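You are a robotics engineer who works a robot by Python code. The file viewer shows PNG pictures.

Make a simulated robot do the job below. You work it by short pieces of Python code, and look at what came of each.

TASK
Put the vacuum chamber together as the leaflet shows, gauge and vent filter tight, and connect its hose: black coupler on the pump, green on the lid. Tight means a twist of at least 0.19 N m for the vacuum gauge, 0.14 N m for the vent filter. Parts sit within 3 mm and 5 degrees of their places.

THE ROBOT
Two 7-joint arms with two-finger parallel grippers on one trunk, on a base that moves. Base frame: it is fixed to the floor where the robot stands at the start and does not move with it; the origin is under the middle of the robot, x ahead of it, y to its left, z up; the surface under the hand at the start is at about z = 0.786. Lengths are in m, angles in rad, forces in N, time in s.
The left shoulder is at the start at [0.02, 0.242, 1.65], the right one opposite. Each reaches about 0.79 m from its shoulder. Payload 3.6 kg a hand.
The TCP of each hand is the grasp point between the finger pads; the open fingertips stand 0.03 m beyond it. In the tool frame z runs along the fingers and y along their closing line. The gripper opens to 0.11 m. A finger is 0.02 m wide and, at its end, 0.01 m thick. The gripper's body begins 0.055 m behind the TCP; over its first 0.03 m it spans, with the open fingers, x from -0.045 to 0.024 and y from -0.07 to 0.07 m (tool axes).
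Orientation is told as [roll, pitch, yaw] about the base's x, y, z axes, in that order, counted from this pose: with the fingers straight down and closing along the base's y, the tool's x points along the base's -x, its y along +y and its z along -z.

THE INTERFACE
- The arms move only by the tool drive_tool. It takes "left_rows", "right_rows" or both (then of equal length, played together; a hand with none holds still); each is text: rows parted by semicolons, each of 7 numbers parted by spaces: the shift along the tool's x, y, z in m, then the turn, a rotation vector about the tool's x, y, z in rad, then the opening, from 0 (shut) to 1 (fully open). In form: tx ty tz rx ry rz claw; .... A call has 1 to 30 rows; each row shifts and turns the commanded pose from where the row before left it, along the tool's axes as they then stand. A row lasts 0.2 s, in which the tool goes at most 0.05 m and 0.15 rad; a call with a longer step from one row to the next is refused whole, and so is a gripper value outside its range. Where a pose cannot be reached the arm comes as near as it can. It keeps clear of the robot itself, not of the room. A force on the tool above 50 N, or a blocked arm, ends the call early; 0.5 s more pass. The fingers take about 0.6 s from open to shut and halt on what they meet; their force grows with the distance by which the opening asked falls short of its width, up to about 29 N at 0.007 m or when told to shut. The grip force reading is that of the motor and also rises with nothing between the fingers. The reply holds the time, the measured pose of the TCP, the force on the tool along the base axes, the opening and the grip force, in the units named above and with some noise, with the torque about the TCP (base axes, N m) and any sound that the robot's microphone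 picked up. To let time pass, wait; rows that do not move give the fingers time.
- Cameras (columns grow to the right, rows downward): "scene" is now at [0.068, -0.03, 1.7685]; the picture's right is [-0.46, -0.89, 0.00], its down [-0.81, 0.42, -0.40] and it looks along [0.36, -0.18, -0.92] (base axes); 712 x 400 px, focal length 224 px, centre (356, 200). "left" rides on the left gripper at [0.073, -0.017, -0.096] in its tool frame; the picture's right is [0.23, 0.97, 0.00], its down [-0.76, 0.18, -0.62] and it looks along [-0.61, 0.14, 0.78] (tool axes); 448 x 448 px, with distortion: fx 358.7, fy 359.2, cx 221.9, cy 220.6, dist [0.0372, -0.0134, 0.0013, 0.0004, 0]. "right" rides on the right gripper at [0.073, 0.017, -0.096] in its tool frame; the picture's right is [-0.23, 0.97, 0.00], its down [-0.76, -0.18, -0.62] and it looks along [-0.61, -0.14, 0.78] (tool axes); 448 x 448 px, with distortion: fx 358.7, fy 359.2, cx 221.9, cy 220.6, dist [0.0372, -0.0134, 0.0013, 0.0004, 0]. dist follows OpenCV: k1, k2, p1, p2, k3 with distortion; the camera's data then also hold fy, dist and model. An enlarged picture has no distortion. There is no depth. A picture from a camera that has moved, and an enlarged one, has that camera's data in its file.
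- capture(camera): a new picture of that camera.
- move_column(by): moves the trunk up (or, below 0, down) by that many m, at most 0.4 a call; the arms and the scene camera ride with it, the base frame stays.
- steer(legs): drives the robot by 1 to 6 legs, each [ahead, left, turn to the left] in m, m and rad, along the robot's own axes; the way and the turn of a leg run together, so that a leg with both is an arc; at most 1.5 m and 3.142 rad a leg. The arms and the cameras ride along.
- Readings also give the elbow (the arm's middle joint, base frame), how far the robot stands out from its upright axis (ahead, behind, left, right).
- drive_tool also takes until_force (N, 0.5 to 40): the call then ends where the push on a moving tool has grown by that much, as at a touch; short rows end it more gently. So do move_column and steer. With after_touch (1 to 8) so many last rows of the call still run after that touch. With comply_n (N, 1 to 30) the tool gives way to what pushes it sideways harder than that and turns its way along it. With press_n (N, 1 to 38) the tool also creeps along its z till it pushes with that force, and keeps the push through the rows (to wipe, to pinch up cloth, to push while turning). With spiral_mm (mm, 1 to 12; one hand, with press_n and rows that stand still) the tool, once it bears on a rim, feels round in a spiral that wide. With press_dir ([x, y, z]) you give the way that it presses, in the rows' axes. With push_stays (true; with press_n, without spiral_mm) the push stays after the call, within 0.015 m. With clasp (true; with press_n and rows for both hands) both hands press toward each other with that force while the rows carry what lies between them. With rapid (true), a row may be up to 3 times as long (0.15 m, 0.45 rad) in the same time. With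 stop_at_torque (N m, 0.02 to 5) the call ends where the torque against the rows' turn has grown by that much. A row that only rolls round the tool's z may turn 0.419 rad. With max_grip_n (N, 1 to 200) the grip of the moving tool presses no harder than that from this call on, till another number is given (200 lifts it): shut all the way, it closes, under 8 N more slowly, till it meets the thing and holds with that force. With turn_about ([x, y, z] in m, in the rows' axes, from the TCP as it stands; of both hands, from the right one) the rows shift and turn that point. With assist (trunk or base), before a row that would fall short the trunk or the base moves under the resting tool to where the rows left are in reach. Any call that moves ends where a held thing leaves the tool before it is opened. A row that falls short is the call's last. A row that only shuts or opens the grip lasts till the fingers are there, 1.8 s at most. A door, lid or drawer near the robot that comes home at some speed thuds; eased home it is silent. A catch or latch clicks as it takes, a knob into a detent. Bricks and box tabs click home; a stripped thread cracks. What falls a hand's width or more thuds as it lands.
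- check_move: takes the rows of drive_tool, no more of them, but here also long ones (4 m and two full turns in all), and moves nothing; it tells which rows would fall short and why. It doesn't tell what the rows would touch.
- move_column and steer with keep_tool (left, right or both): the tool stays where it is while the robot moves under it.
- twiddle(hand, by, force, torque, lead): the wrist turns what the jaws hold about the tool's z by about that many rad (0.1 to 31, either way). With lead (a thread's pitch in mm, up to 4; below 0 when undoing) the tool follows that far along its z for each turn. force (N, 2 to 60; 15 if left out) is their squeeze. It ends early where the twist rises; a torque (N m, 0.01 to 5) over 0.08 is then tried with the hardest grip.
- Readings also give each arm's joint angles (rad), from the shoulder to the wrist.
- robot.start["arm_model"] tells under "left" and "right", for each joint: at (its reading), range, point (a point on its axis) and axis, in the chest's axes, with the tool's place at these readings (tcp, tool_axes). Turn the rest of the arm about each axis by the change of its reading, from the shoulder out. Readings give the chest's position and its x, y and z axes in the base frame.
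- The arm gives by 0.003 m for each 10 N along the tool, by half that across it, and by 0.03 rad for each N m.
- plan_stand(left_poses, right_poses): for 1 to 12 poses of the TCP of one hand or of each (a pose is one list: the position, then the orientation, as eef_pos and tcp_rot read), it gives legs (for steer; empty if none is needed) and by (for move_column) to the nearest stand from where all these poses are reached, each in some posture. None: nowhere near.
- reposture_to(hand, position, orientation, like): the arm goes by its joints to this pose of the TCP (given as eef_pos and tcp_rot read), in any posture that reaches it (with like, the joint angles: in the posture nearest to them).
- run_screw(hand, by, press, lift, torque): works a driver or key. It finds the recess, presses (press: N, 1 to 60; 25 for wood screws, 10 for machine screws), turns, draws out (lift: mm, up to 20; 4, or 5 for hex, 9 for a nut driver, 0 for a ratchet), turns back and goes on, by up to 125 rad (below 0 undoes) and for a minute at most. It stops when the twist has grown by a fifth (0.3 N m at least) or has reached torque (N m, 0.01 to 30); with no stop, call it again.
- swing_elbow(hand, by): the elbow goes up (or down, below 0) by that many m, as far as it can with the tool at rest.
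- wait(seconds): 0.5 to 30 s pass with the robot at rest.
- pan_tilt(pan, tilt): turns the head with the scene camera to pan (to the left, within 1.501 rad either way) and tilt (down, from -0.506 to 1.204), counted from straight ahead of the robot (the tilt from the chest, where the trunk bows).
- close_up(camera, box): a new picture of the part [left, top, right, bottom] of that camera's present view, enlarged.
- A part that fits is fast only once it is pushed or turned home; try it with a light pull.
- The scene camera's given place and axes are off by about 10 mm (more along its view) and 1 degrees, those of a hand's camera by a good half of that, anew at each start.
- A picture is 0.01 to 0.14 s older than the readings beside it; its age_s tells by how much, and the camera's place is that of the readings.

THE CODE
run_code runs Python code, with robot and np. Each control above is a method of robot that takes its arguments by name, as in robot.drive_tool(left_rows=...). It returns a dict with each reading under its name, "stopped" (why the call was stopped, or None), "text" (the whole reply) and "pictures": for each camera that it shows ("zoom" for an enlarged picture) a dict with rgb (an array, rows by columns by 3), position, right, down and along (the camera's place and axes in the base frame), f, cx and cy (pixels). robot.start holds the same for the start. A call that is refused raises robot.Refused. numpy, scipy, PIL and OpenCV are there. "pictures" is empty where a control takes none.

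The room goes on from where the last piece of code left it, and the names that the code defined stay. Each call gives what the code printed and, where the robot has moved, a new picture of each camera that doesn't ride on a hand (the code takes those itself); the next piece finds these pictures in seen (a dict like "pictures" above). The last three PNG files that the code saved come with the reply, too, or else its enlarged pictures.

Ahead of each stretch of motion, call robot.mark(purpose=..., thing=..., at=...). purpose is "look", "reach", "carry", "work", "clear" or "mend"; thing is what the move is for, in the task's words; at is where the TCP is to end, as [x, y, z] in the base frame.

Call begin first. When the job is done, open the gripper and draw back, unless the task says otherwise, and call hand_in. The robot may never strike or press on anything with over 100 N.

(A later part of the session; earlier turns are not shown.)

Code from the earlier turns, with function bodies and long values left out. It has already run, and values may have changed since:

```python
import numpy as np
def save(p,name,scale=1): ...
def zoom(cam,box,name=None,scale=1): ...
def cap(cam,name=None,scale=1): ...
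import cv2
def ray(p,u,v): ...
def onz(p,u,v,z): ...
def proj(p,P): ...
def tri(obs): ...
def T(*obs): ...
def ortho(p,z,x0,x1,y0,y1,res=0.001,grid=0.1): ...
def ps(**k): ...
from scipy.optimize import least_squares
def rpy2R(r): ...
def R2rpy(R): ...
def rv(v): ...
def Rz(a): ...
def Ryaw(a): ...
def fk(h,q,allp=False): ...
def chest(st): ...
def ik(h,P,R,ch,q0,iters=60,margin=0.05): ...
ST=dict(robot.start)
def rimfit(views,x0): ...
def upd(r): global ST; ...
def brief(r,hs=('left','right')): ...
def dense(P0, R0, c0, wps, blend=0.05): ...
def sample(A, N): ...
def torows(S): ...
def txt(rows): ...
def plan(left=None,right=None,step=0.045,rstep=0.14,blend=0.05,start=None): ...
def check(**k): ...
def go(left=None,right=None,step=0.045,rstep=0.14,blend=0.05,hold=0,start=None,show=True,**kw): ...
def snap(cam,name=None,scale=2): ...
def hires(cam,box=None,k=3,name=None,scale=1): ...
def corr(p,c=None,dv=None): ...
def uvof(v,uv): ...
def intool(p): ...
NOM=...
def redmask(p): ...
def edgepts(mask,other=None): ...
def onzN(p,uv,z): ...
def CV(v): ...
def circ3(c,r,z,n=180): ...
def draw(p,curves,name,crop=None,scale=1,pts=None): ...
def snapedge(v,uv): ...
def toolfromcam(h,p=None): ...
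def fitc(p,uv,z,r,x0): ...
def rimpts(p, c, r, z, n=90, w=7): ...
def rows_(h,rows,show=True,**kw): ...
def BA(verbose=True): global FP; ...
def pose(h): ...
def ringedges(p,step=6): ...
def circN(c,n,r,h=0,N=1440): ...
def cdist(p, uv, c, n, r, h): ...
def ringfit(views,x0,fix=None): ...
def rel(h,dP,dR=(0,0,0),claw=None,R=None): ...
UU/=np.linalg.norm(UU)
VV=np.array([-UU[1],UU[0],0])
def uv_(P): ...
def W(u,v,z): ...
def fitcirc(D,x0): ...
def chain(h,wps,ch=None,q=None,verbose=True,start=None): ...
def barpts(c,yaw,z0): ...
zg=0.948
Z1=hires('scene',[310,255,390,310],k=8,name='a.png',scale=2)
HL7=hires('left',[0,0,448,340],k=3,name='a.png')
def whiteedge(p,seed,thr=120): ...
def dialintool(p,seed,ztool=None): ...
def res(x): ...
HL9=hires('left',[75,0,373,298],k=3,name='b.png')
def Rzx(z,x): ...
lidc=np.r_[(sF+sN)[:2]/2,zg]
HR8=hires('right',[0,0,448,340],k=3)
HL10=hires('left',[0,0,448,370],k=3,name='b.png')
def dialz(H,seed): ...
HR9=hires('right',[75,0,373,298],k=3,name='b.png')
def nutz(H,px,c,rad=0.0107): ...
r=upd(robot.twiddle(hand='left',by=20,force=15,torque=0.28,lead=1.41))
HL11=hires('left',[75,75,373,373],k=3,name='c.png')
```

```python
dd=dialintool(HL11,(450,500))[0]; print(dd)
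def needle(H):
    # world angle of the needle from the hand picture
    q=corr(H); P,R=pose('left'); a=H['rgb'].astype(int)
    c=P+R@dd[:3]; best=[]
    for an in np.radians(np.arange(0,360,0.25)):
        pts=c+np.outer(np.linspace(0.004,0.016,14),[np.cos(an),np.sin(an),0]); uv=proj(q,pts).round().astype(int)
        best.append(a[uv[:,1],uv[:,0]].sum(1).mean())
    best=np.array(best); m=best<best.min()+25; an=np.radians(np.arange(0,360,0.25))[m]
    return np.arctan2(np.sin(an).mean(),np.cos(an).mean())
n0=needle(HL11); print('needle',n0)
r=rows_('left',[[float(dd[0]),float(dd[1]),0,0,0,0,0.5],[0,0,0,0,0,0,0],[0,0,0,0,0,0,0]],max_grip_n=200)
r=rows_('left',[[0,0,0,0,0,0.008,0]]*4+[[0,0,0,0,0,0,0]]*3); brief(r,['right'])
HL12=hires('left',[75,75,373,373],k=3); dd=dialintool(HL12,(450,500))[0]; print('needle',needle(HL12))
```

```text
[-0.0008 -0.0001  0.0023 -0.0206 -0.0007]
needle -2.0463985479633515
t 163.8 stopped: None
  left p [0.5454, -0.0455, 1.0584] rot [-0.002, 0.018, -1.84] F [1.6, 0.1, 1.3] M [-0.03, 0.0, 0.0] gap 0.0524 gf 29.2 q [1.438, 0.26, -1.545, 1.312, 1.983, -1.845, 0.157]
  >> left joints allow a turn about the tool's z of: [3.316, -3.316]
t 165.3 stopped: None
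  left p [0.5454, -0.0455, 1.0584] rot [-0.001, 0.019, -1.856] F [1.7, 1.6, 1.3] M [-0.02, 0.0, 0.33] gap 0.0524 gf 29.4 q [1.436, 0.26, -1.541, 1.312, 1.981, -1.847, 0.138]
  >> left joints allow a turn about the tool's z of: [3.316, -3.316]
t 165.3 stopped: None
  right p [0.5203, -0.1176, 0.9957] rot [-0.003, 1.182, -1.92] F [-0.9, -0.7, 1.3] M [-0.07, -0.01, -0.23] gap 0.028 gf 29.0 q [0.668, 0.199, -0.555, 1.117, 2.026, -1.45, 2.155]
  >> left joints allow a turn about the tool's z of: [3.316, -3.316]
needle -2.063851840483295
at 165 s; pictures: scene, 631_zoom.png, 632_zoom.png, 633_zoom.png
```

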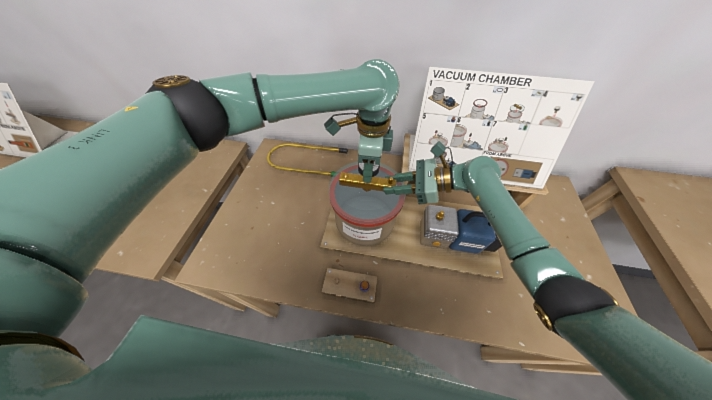

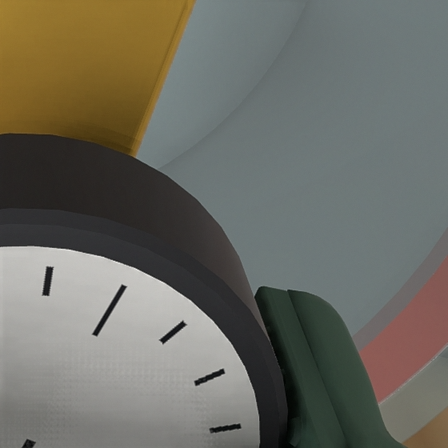

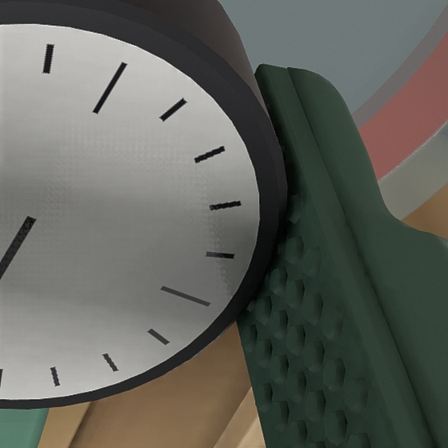

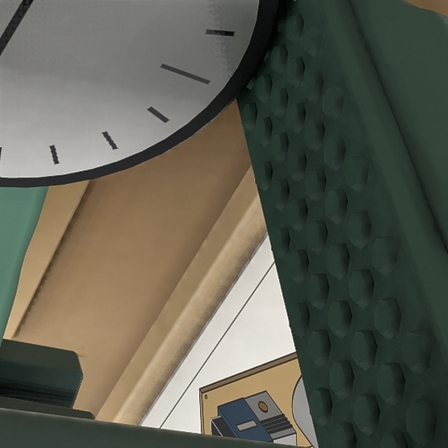

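```python
def onplane_tool(H,px,x=0.0097):
    q=dict(H); q.update(NOM[H['cam']]); q=corr(q)
    for u,v in px:
        o,d=ray(q,u,v); print((u,v),o+d*(x-o[0])/d[0])
print('left finger, gap 0.053'); onplane_tool(HL9,[(247,419),(166,412),(106,528),(48,532),(0,640)])
onplane_tool(HL10,[(273,532),(205,660),(165,715),(75,890),(240,900)])
print('right finger'); onplane_tool(HL10,[(1120,686),(1180,820),(1240,935),(1305,1070)])
qa,qb,qc=corr(HL7),corr(Z1),corr(HR8)
print('filter top',tri([(qa,153,203),(qb,879/2,457/2),(qc,77,950)]))
# collar outline
def bluepts(H,box):
    a=H['rgb'].astype(int); m=(a[...,2]>a[...,0]+12)|((a[...,0]>a[...,2]*2.2)&(a[...,0]>70)); mm=np.zeros_like(m); mm[box[1]:box[3],box[0]:box[2]]=m[box[1]:box[3],box[0]:box[2]]
    return edgepts(mm)
def filt(c,zb):
    return [circ3(c,.0133,zb,60),circ3(c,.0133,zb+.011,60),circ3(c,.0108,zb+.011,60),circ3(c,.0075,zb+.026,40)]
fc=np.array([0.3272,-0.0025])
draw(qa,filt(fc,.792),'a.png',crop=[60,30,340,300],scale=3); draw(qc,filt(fc,.792),'b.png',crop=[30,880,210,1018],scale=5); draw(qb,filt(fc,.792),'c.png',crop=[370,180,500,310],scale=6)
```

```text
left finger, gap 0.053
(247, 419) [ 0.0097 -0.0277  0.0301]
(166, 412) [ 0.0097 -0.0364  0.0278]
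(106, 528) [ 0.0097 -0.0368  0.0033]
(48, 532) [ 0.0097 -0.0413  0.0009]
(0, 640) [ 0.0097 -0.0405 -0.0149]
(273, 532) [ 0.0097 -0.0413  0.0009]
(205, 660) [ 0.0097 -0.0411 -0.0177]
(165, 715) [ 0.0097 -0.0417 -0.0242]
(75, 890) [ 0.0097 -0.0412 -0.0401]
(240, 900) [ 0.0097 -0.0318 -0.0391]
right finger
(1120, 686) [0.0097 0.0419 0.0016]
(1180, 820) [ 0.0097  0.0411 -0.0169]
(1240, 935) [ 0.0097  0.0414 -0.029 ]
(1305, 1070) [ 0.0097  0.0413 -0.0406]
filter top (array([ 0.3259, -0.0028,  0.8208]), [0.001737815511644837, 0.001572994311263675, 0.0025413256091642257])
at 165 s; pictures: a.png, b.png, c.png
```

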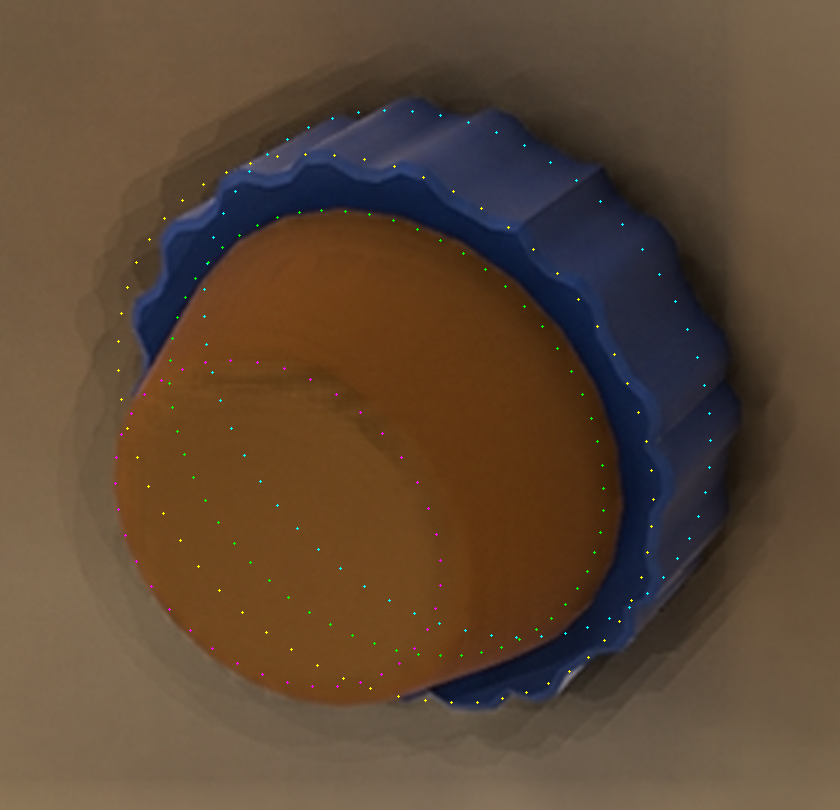

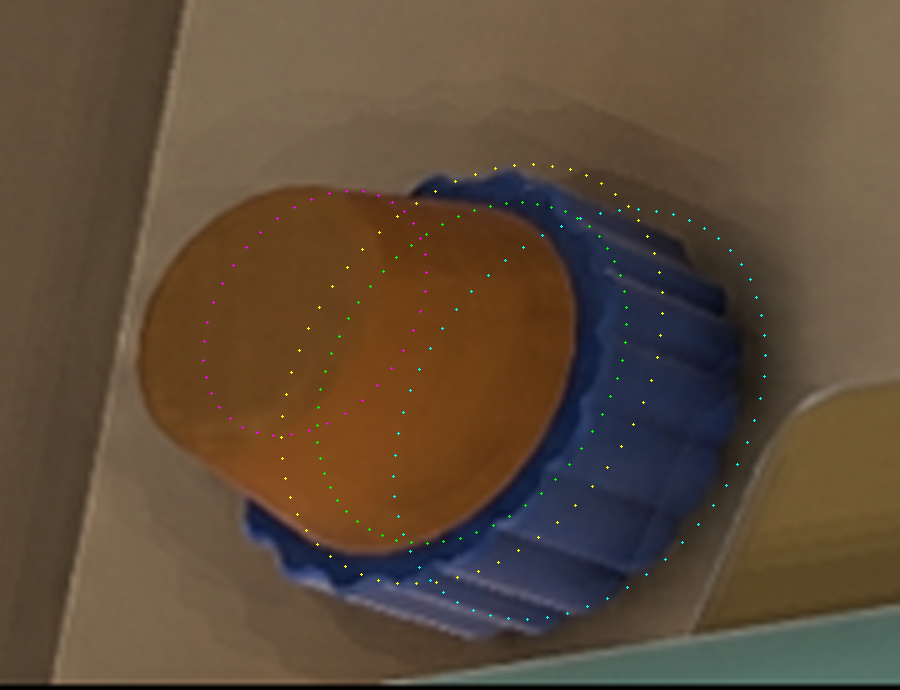

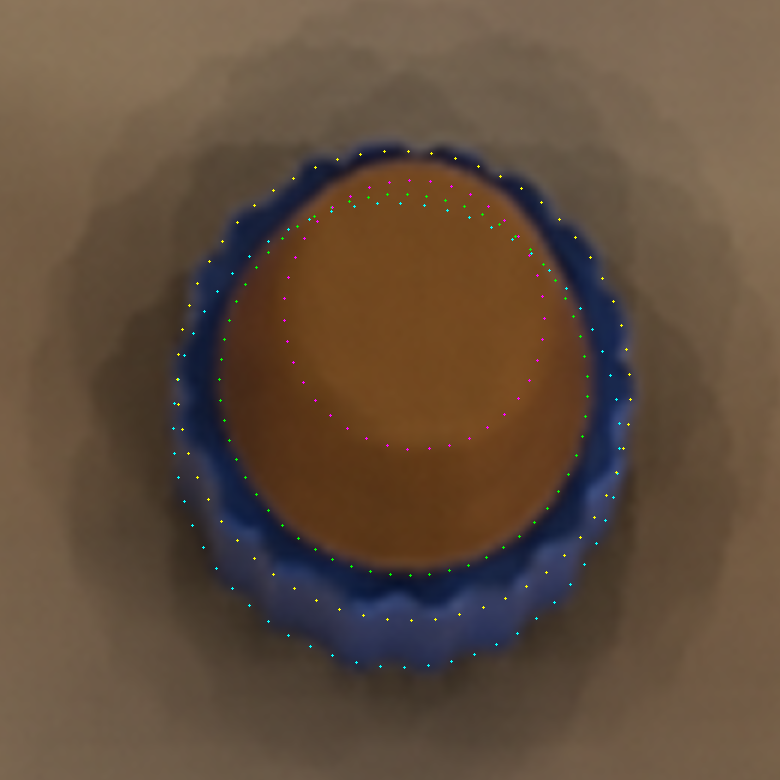

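```python
P,R=pose('left'); fyaw=-1.0
robot.mark(purpose='clear',thing='vacuum gauge',at=[float(P[0]),float(P[1]),1.11])
r=rows_('left',[[0,0,0,0,0,-0.01,0.62]],show=False)
fc=np.array([0.3272,-0.002])
wp=[(P+[0,0,0.06],Ryaw(-1.8),0.62),(W(0.35,0.135,1.08),Ryaw(-1.25),0.45),([fc[0],fc[1],0.94],Ryaw(fyaw),0.42),([fc[0],fc[1],0.862],Ryaw(fyaw),0.42)]
chain('left',wp); check(left=wp,blend=0.025)
robot.mark(purpose='reach',thing='vent filter',at=[float(fc[0]),float(fc[1]),0.825])
r=go(left=wp,blend=0.025)
HL13=hires('left',[75,0,373,298],k=3)
def filt(c,zb):
    return [circ3(c,.0135,zb,60),circ3(c,.0135,zb+.014,60),circ3(c,.0108,zb+.014,60),circ3(c,.0075,zb+.030,40)]
draw(corr(HL13),filt(fc,.792),'a.png',crop=[250,150,650,550],scale=2.5)
```

```text
[ 1.55  0.29 -1.53  1.37  2.12 -1.92  0.25] err 0.0001 elbow uvz [0.367 0.385 1.307] wrist [0.528 0.144 1.308]
[ 1.6   0.41 -1.75  2.09  1.98 -1.7   1.32] err 0.0001 elbow uvz [0.359 0.421 1.317] wrist [0.35  0.135 1.27 ]
[ 1.28  0.28 -1.92  1.96  1.55 -1.57  1.62] err 0.0000 elbow uvz [0.348 0.383 1.216] wrist [0.308 0.11  1.13 ]
[ 1.11  0.25 -1.95  1.75  1.37 -1.44  1.49] err 0.0000 elbow uvz [0.325 0.375 1.167] wrist [0.308 0.11  1.052]
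13 rows: every row is in reach
13 rows
t 168.8 stopped: None
  left p [0.3257, -0.0054, 0.8615] rot [0.002, 0.0, -1.001] F [0.0, 0.4, -0.4] M [0.02, -0.01, -0.02] gap 0.0459 gf 0.1 q [1.119, 0.23, -1.967, 1.74, 1.368, -1.433, 1.492]
  >> left joints allow a turn about the tool's z of: [4.538, -1.571]
  err left [-0.0025 -0.0015 -0.0013] [ 0.0027 -0.0022  0.0004]
at 169 s; pictures: scene, a.png
```

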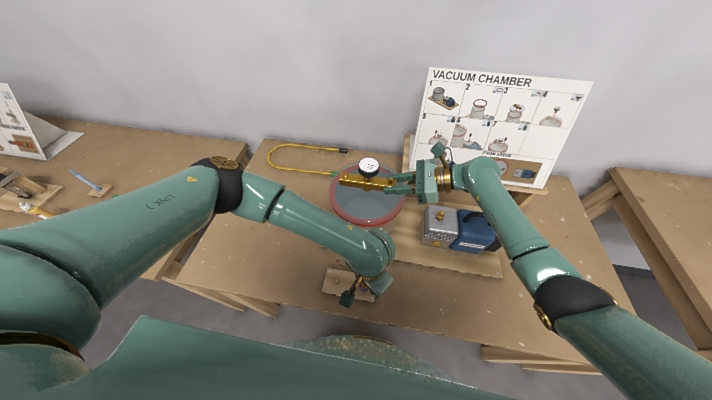

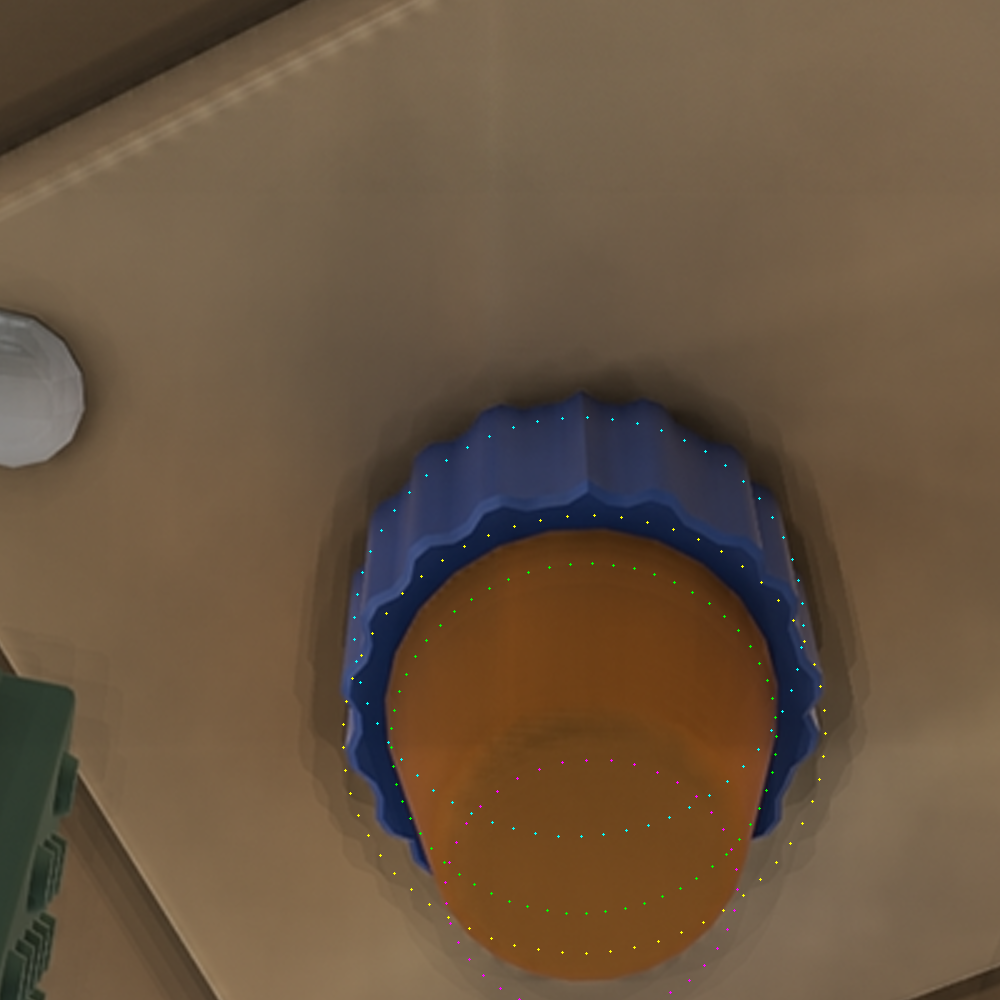

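```python
def conebase(H,box):
    a=cv2.GaussianBlur(H['rgb'],(0,0),0.8).astype(float)
    blue=(a[...,2]>a[...,0]+5); org=(a[...,0]>a[...,2]*2.0)&(a[...,0]>45)
    m=np.zeros(blue.shape,bool); m[box[1]:box[3],box[0]:box[2]]=True
    e=edgepts(~blue|~m) if False else None
    d=a[...,0]-a[...,2]
    z=(np.sign(d[:-1,:-1])!=np.sign(d[1:,:-1]))|(np.sign(d[:-1,:-1])!=np.sign(d[:-1,1:]))
    near=cv2.dilate(org.astype(np.uint8),np.ones((7,7)))>0; nb=cv2.dilate((d<-15).astype(np.uint8),np.ones((7,7)))>0
    v,u=np.nonzero(z&near[:-1,:-1]&nb[:-1,:-1]&m[:-1,:-1]); return np.c_[u+.5,v+.5]
def nearside(q,e,c):
    P=onzN(q,e,c[2])[:,:2]-c[:2]; d=q['position'][:2]-c[:2]; return e[(P@d)/np.linalg.norm(P,axis=1)/np.linalg.norm(d)>0.1]
FV={}
for k,H,box in(('HL13',HL13,[370,280,610,560]),('HL7',HL7,[90,50,320,280]),('Z1',Z1,[390,195,485,300]),('HR8',HR8,[50,905,190,1015])):
    q=corr(H); e=nearside(q,conebase(H,box),np.array([.3272,-.002,.806])); FV[k]=(q,e); print(k,len(e))
def res(x): return np.concatenate([(np.hypot(*(onzN(p,e,x[2])[:,:2]-x[:2]).T)-x[3])/np.sqrt(len(e))*(0.4 if k=='HR8' else 1) for k,(p,e) in FV.items()])
s=least_squares(res,[.327,-.002,.806,.011],x_scale=.001); print(s.x); ff=s.x
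for k,(p,e) in FV.items(): print(k,least_squares(lambda x:np.hypot(*(onzN(p,e,ff[2])[:,:2]-x[:2]).T)-ff[3],[.327,-.002]).x)
q=corr(HL13); print('collar bottom',[onz(q,250+583/2.5,150+393/2.5,z) for z in(.790,.792)],'top',onz(q,250+587/2.5,150+487/2.5,ff[2]))
print('holder screw',tri([(corr(Z1),986/2,683/2),(q,250+8/2.5,150+390/2.5)]))
```

```text
HL13 280
HL7 295
Z1 111
HR8 100
[ 0.3269 -0.0018  0.804   0.011 ]
HL13 [ 0.3265 -0.0014]
HL7 [ 0.3272 -0.0014]
Z1 [ 0.3272 -0.0026]
HR8 [ 0.3248 -0.0023]
collar bottom [array([0.3172, 0.008 , 0.79  ]), array([0.3167, 0.0085, 0.792 ])] top [0.3171 0.0079 0.804 ]
holder screw (array([ 0.2948, -0.0169,  0.7867]), [0.0005124024741173134, 0.0005124024741173268])
at 169 s; pictures: none, as the robot has not moved
```

```python
fc=np.array([0.3265,-0.0014])
r=go(left=[([fc[0],fc[1],0.845],Ryaw(fyaw),0.36),([fc[0],fc[1],0.8240],Ryaw(fyaw),0.33)],step=0.015,blend=0.01)
def filtintool(H,zc):
    q=corr(H); P,R=pose('left'); c=P+R@np.array([0,0,zc]); uv=proj(q,c)[0].astype(int)
    e=conebase(H,[uv[0]-170,uv[1]-170,uv[0]+170,uv[1]+170]); e=nearside(q,e,c)
    s=least_squares(lambda x:cdist(q,e,P+R@x,R[:,2],0.011,0),[0,0,zc],x_scale=.001,loss='cauchy',f_scale=.0002)
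    s2=least_squares(lambda x:cdist(q,e,P+R@np.r_[x,zc],R[:,2],0.011,0),[0,0],x_scale=.001,loss='cauchy',f_scale=.0002)
    return s.x,s2.x,len(e)
HL14=hires('left',[150,100,300,250],k=3,name='a.png',scale=2); print(filtintool(HL14,pose('left')[0][2]-0.804))
```

```text
4 rows
t 170.0 stopped: None
  left p [0.3267, -0.0029, 0.8249] rot [-0.005, -0.002, -0.999] F [0.3, 0.4, 0.1] M [0.01, 0.03, -0.04] gap 0.0368 gf 0.0 q [1.042, 0.222, -1.974, 1.627, 1.293, -1.349, 1.407]
  >> left joints allow a turn about the tool's z of: [4.538, -1.745]
  err left [ 0.0022 -0.0015  0.0008] [-0.0058  0.0013 -0.0007]
(array([ 0.0014, -0.0011,  0.0188]), array([ 0.0004, -0.0008]), 317)
at 170 s; pictures: scene, a.png
```

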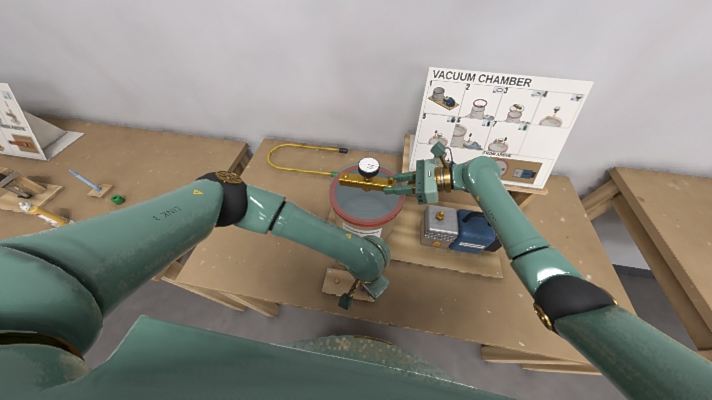

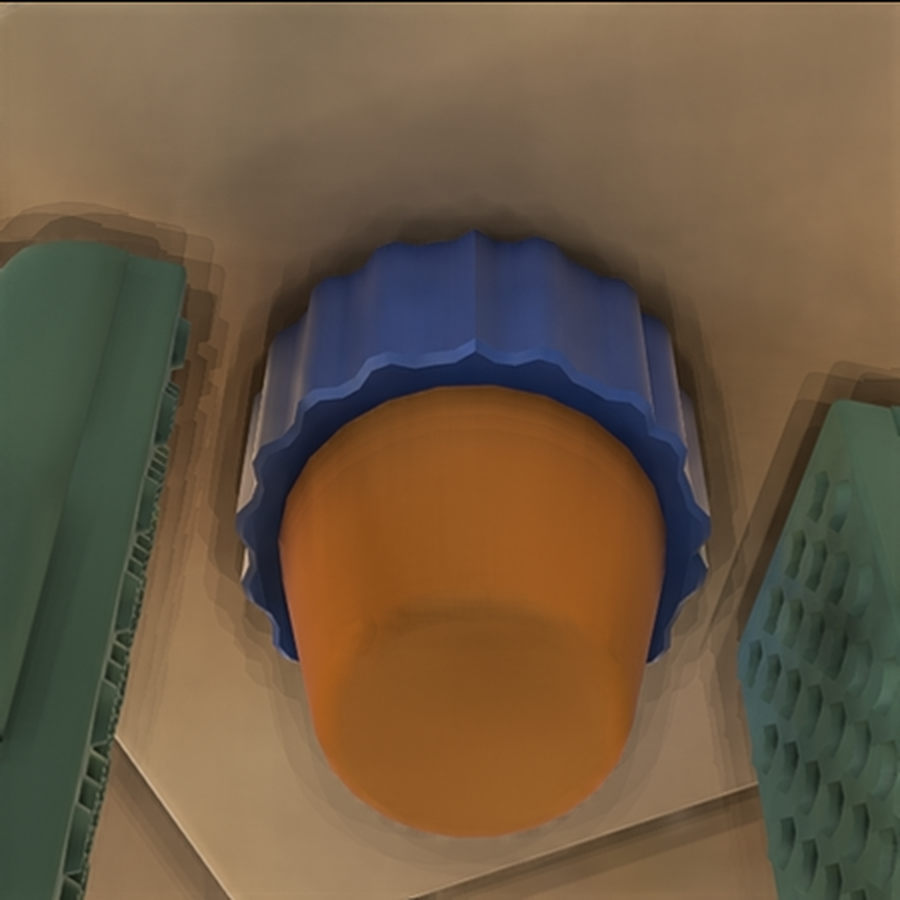

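```python
r=rows_('left',[[0.0008,-0.0008,0.0003,0,0,0,0.27],[0,0,0,0,0,0,0.0],[0,0,0,0,0,0,0.0]])
GRASP_F=pose('left'); print(GRASP_F[0])
HL14=hires('left',[150,100,300,250],k=3,name='a.png',scale=2); print(filtintool(HL14,0.02))
HS13=hires('scene',[330,140,410,200],k=8,name='b.png',scale=2)
```

```text
t 170.9 stopped: None
  left p [0.3274, -0.0035, 0.8249] rot [-0.005, -0.002, -0.999] F [0.9, -0.4, -0.1] M [-0.03, 0.01, 0.01] gap 0.0258 gf 29.3 q [1.042, 0.22, -1.974, 1.627, 1.293, -1.349, 1.407]
  >> left joints allow a turn about the tool's z of: [4.538, -1.745]
[ 0.3271 -0.0013  0.8246]
(array([ 0.0015, -0.0004,  0.018 ]), array([ 0.0004, -0.0001]), 258)
at 171 s; pictures: scene, a.png, b.png
```

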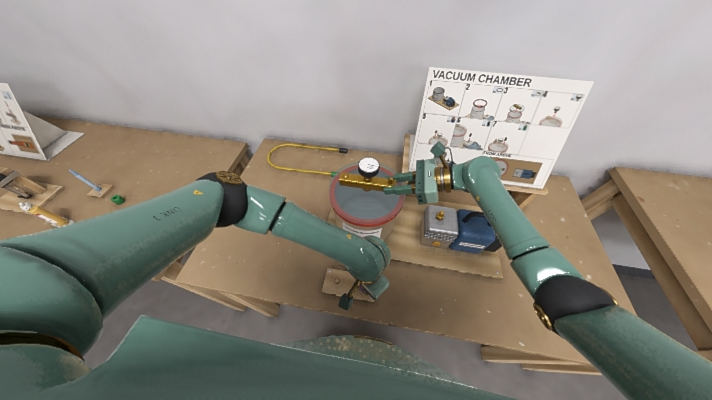

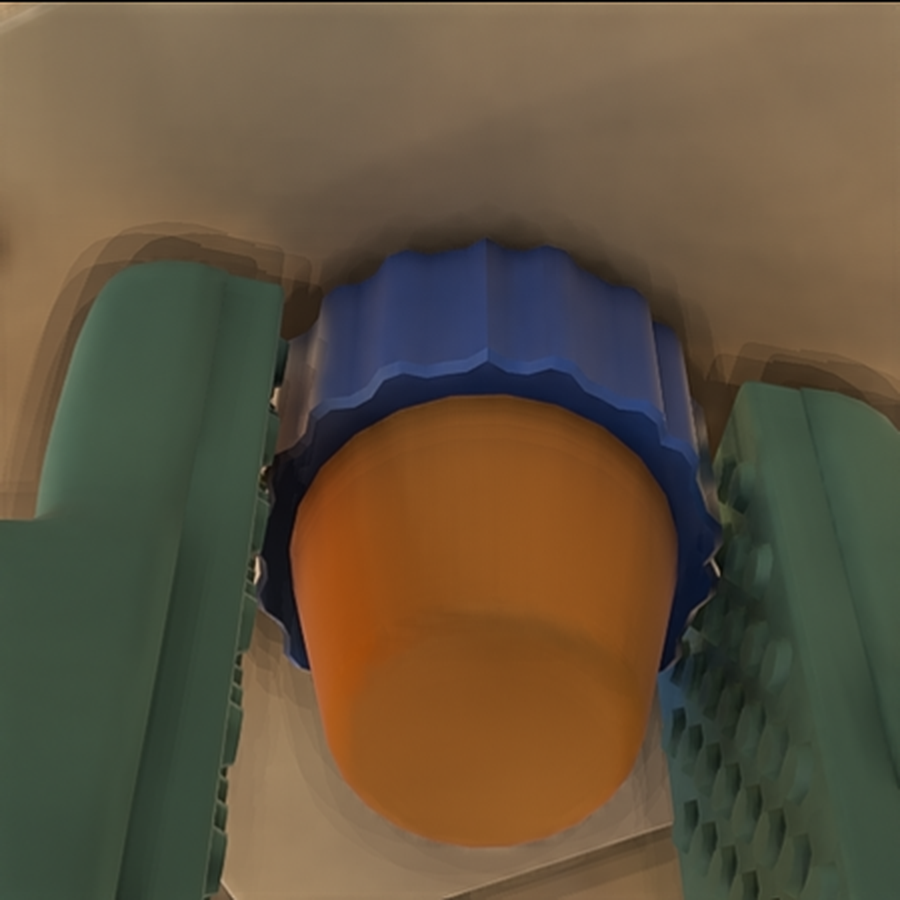

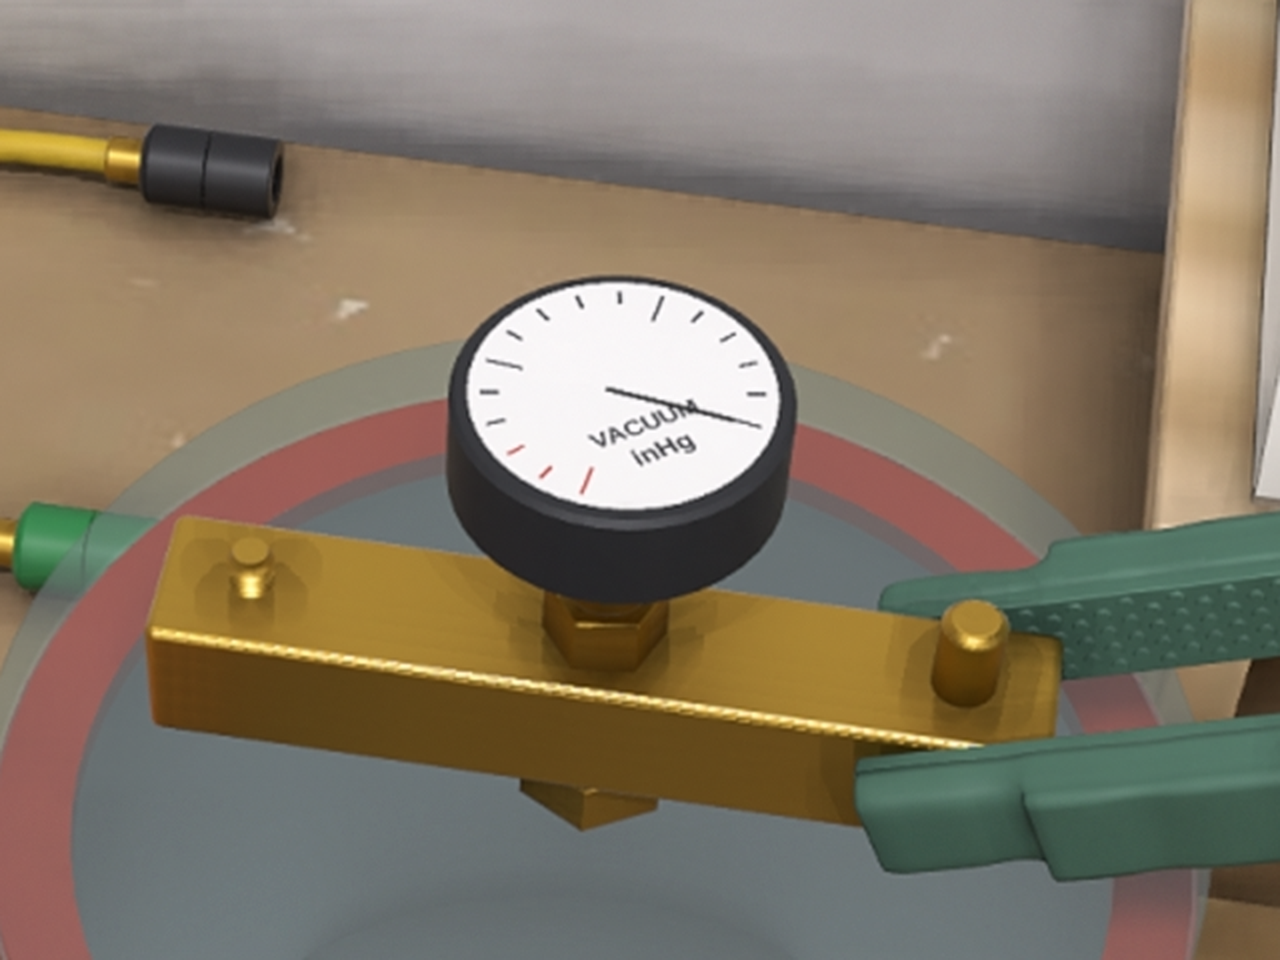

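```python
qs=corr(HS13); sF=onz(qs,251/2,552/2,zg+.0597); sN=onz(qs,974/2,620/2,zg+.0688); print(sF,sN,(sF+sN)/2,np.arctan2(*(sF-sN)[[1,0]]))
P,R=pose('left'); fo=np.array([0.0007,-0.0002,0.0335]); Rf=Ryaw(fyaw)
tg=sF-Rf@fo+[0,0,0.008]; print(tg)
wp=[(P+[0,0,0.12],Rf),(W(0.38,0.19,1.09),Rf),(tg+0.006*VV+[0,0,0.04],Rf),(tg,Rf)]
robot.mark(purpose='carry',thing='vent filter',at=[float(tg[0]),float(tg[1]),1.038])
r=go(left=wp,blend=0.03,step=0.04,hold=1)
HS14=hires('scene',[320,145,400,205],k=8,name='a.png',scale=2); HL15=hires('left',[75,0,373,298],k=3,name='b.png')
```

```text
[0.566  0.01   1.0077] [ 0.5244 -0.102   1.0168] [ 0.5452 -0.046   1.0122] 1.214725886001732
[0.5666 0.0096 1.0492]
16 rows
t 174.3 stopped: None
  left p [0.5654, 0.0089, 1.0503] rot [-0.001, 0.001, -1.0] F [0.9, 0.2, -0.6] M [0.0, -0.01, 0.02] gap 0.0258 gf 29.1 q [1.51, 0.428, -1.677, 1.428, 2.002, -1.682, 0.874]
  >> left joints allow a turn about the tool's z of: [4.014, -2.618]
  err left [-0.0014  0.0003  0.0011] [ 0.0006  0.     -0.0003]
at 174 s; pictures: scene, a.png, b.png
```

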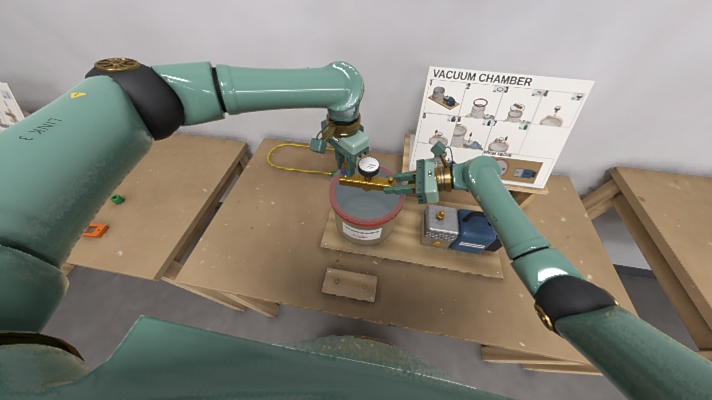

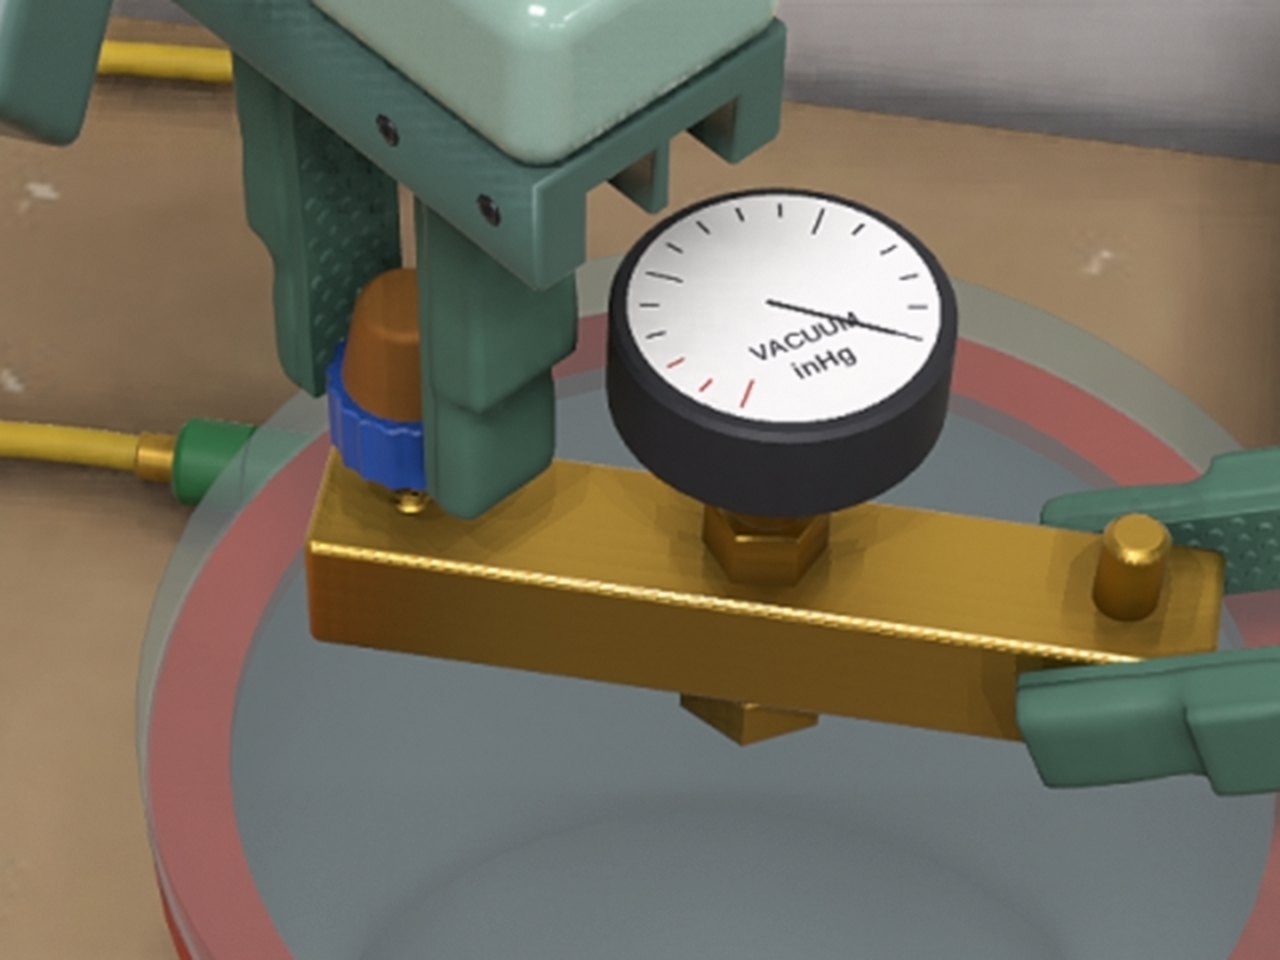

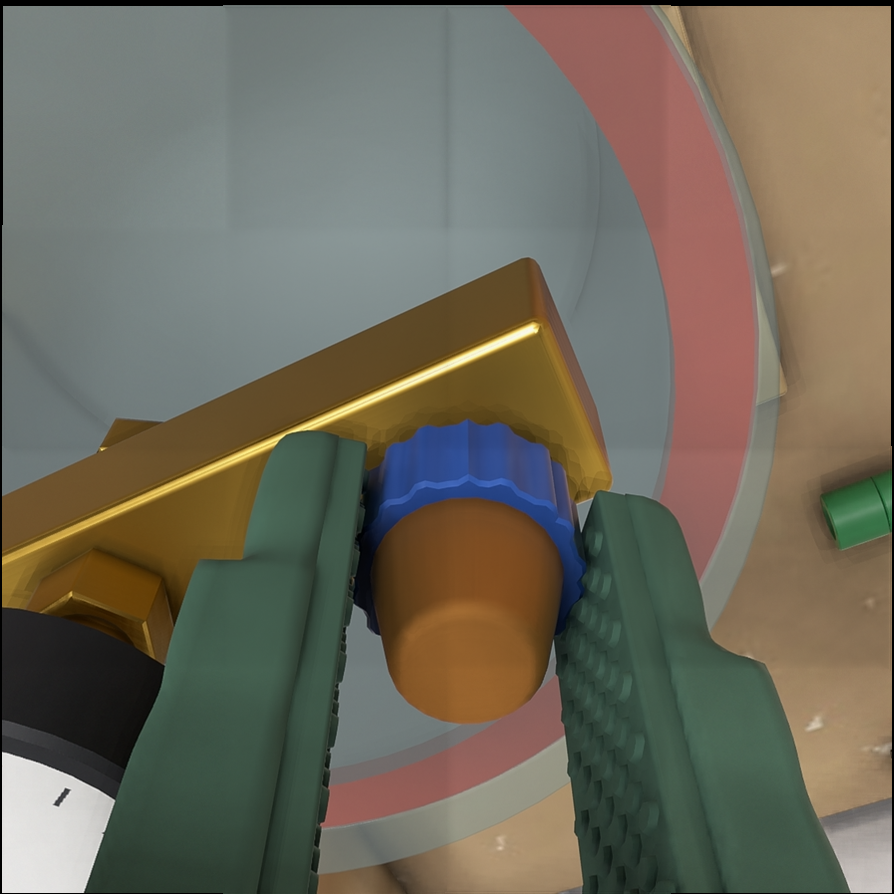

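```python
P,R=pose('left'); print(P,ST['left_eef_pos'])
q=corr(HL15); c1=onz(q,541,324,zg+.0507); c2=onz(q,612,488,zg+.0507); print(c1,c2,np.linalg.norm(c1-c2))
bd=(sF-sN)*[1,1,0]; bd/=np.linalg.norm(bd)
st=(c1+c2)/2-0.015*bd; print('stud by hand cam',st)
print(filtintool(HL15,0.0195)); fb=P+R@fo; print('filter by hand',fb)
qs=corr(HS14); e=nearside(qs,conebase(HS14,[150,150,230,230]),P+R@np.array([0,0,.0195])); print(len(e))
for z in(P[2]-0.0205,P[2]-0.0195,P[2]-0.0185): print(z,least_squares(lambda x:np.hypot(*(onzN(qs,e,z)[:,:2]-x[:2]).T)-0.011,[.566,.01]).x)
print('stud by scene',onz(qs,409/2,514/2,zg+.0513)+0.004*UU)
draw(qs,[circ3(fb,.0133,fb[2],50),circ3(fb,.011,fb[2]+.014,50),circ3(sF,.004,zg+.0513,30)],'a.png',crop=[120,110,300,290],scale=5)
```

```text
[0.5652 0.0098 1.0503] [0.5654, 0.0089, 1.0503]
[0.5589 0.0295 0.9987] [0.5835 0.0209 0.9987] 0.026091194845491432
stud by hand cam [0.5659 0.0112 0.9987]
(array([ 0.0007, -0.0002,  0.0192]), array([ 0.0005, -0.0002]), 577)
filter by hand [0.5646 0.0103 1.0168]
74
1.029768325814344 [0.5655 0.0106]
1.0307683258143439 [0.5646 0.0107]
1.031768325814344 [0.5637 0.0108]
stud by scene [0.5666 0.0096 0.9993]
at 174 s; pictures: a.png
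```

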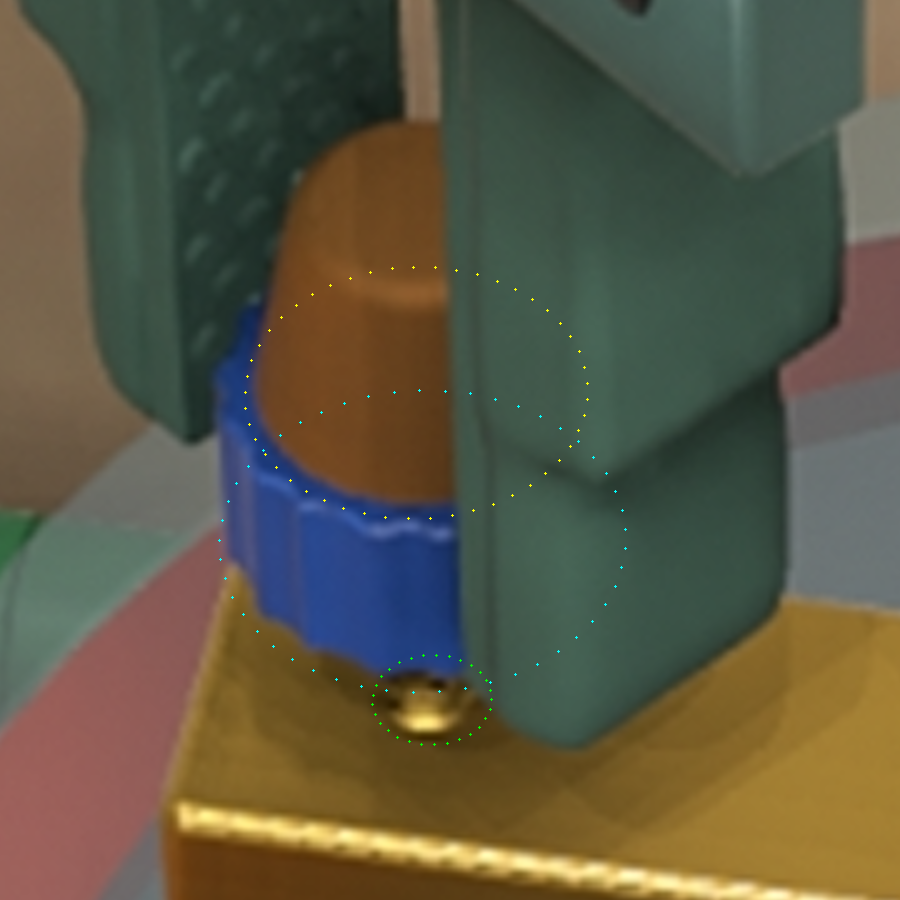

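```python
P,R=pose('left')
rows=[rel('left',[0.00055,0.00025,-0.002],R=R)]*2+[rel('left',[0,0,-0.002],R=R)]*7
r=rows_('left',rows,until_force=3.5); brief(r,['right'])
P,R=pose('left'); print(P,R2rpy(R))
HS14=hires('scene',[320,145,400,205],k=8,name='a.png',scale=2); HL15=hires('left',[150,75,300,225],k=3,name='b.png',scale=2)
```

```text
t 176.3 stopped: stopped in row 8 (left hand): the force on the tool changed by as much as was asked; the commanded pose now lies on the row's line, as far along as the tool got
  left p [0.5663, 0.0089, 1.0379] rot [-0.001, 0.001, -1.0] F [-2.7, 2.1, -0.7] M [-0.01, 0.04, 0.0] gap 0.0258 gf 28.5 q [1.485, 0.422, -1.679, 1.407, 1.977, -1.663, 0.857]
  >> left joints allow a turn about the tool's z of: [4.014, -2.618]
  >> stopped in row 8 (left hand): the force on the tool changed by as much as was asked; the commanded pose now lies on the row's line, as far along as the tool got
t 176.3 stopped: stopped in row 8 (left hand): the force on the tool changed by as much as was asked; the commanded pose now lies on the row's line, as far along as the tool got
  right p [0.5202, -0.1176, 0.9957] rot [-0.001, 1.182, -1.92] F [0.9, -2.6, -0.4] M [0.24, -0.06, 0.23] gap 0.028 gf 29.5 q [0.668, 0.201, -0.557, 1.126, 2.025, -1.449, 2.162]
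  >> left joints allow a turn about the tool's z of: [4.014, -2.618]
  >> stopped in row 8 (left hand): the force on the tool changed by as much as was asked; the commanded pose now lies on the row's line, as far along as the tool got
[0.5672 0.0102 1.0364] [-0.0004  0.0008 -0.999 ]
at 176 s; pictures: scene, a.png, b.png
```

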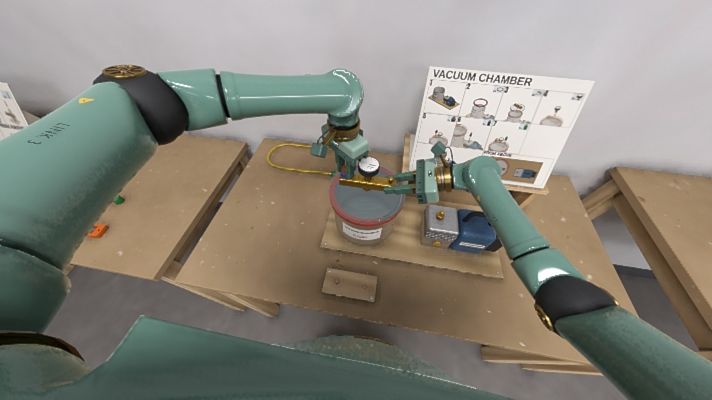

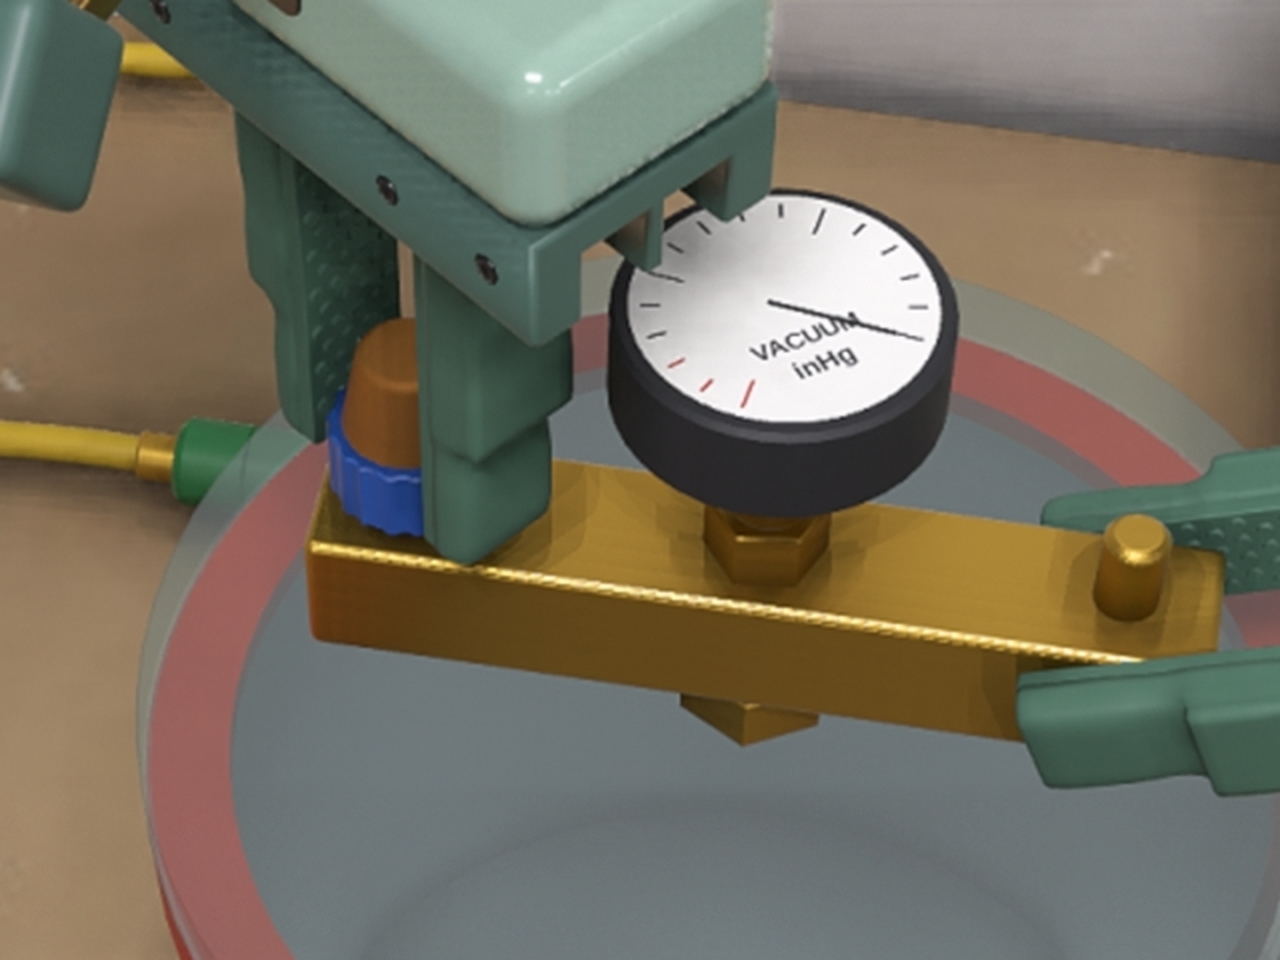

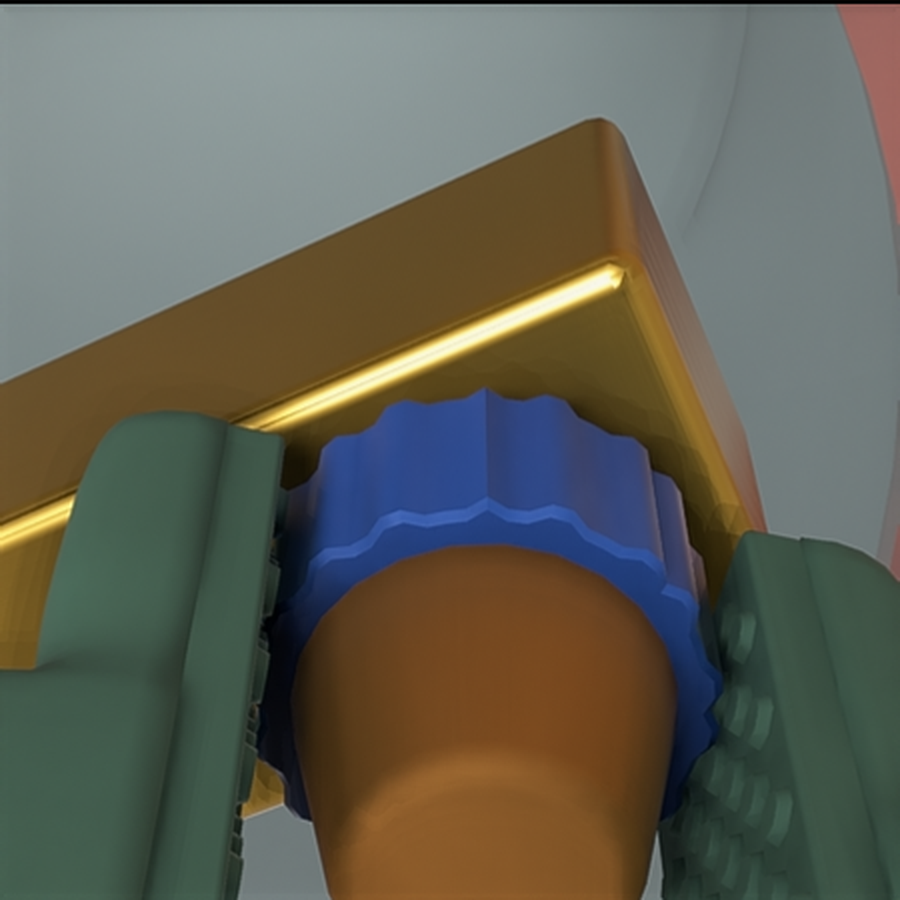

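```python
robot.mark(purpose='work',thing='vent filter',at=[0.566,0.010,1.034])
P,R=pose('left')
def turnrows(a,claw,vmax=0.3,lead=0.0):
    n=int(np.ceil(abs(a)/vmax))+1; w=np.ones(n); w[0]=w[-1]=0.5; w*=a/w.sum()
    return [[0,0,lead*x/(2*np.pi),0,0,x,claw] for x in w]
rows=turnrows(1.95,0); rows[0][:2]=rel('left',[-0.0004,0.0003,0],R=R)[:2]
r=rows_('left',rows,press_n=4,stop_at_torque=0.09,turn_about=[0.0006,-0.0002,0])
P,R=pose('left'); print(P,R2rpy(R))
HL15=hires('left',[150,75,300,225],k=3,name='b.png',scale=2); print(filtintool(HL15,0.0195))
HS14=hires('scene',[320,145,400,205],k=8,name='a.png',scale=2)
```

```text
t 178.3 stopped: None
  left p [0.5642, 0.0094, 1.0369] rot [-0.005, -0.001, -2.946] F [-2.6, 1.9, 3.3] M [0.05, 0.07, 0.06] gap 0.0258 gf 28.8 q [1.333, 0.421, -1.445, 1.412, 1.904, -1.864, -1.021]
  >> left joints allow a turn about the tool's z of: [2.094, -4.538]
[0.5648 0.0118 1.0358] [-0.0028 -0.0003 -2.9477]
(array([ 0.001 , -0.0002,  0.0189]), array([ 0.0007, -0.0001]), 352)
at 178 s; pictures: scene, b.png, a.png
```

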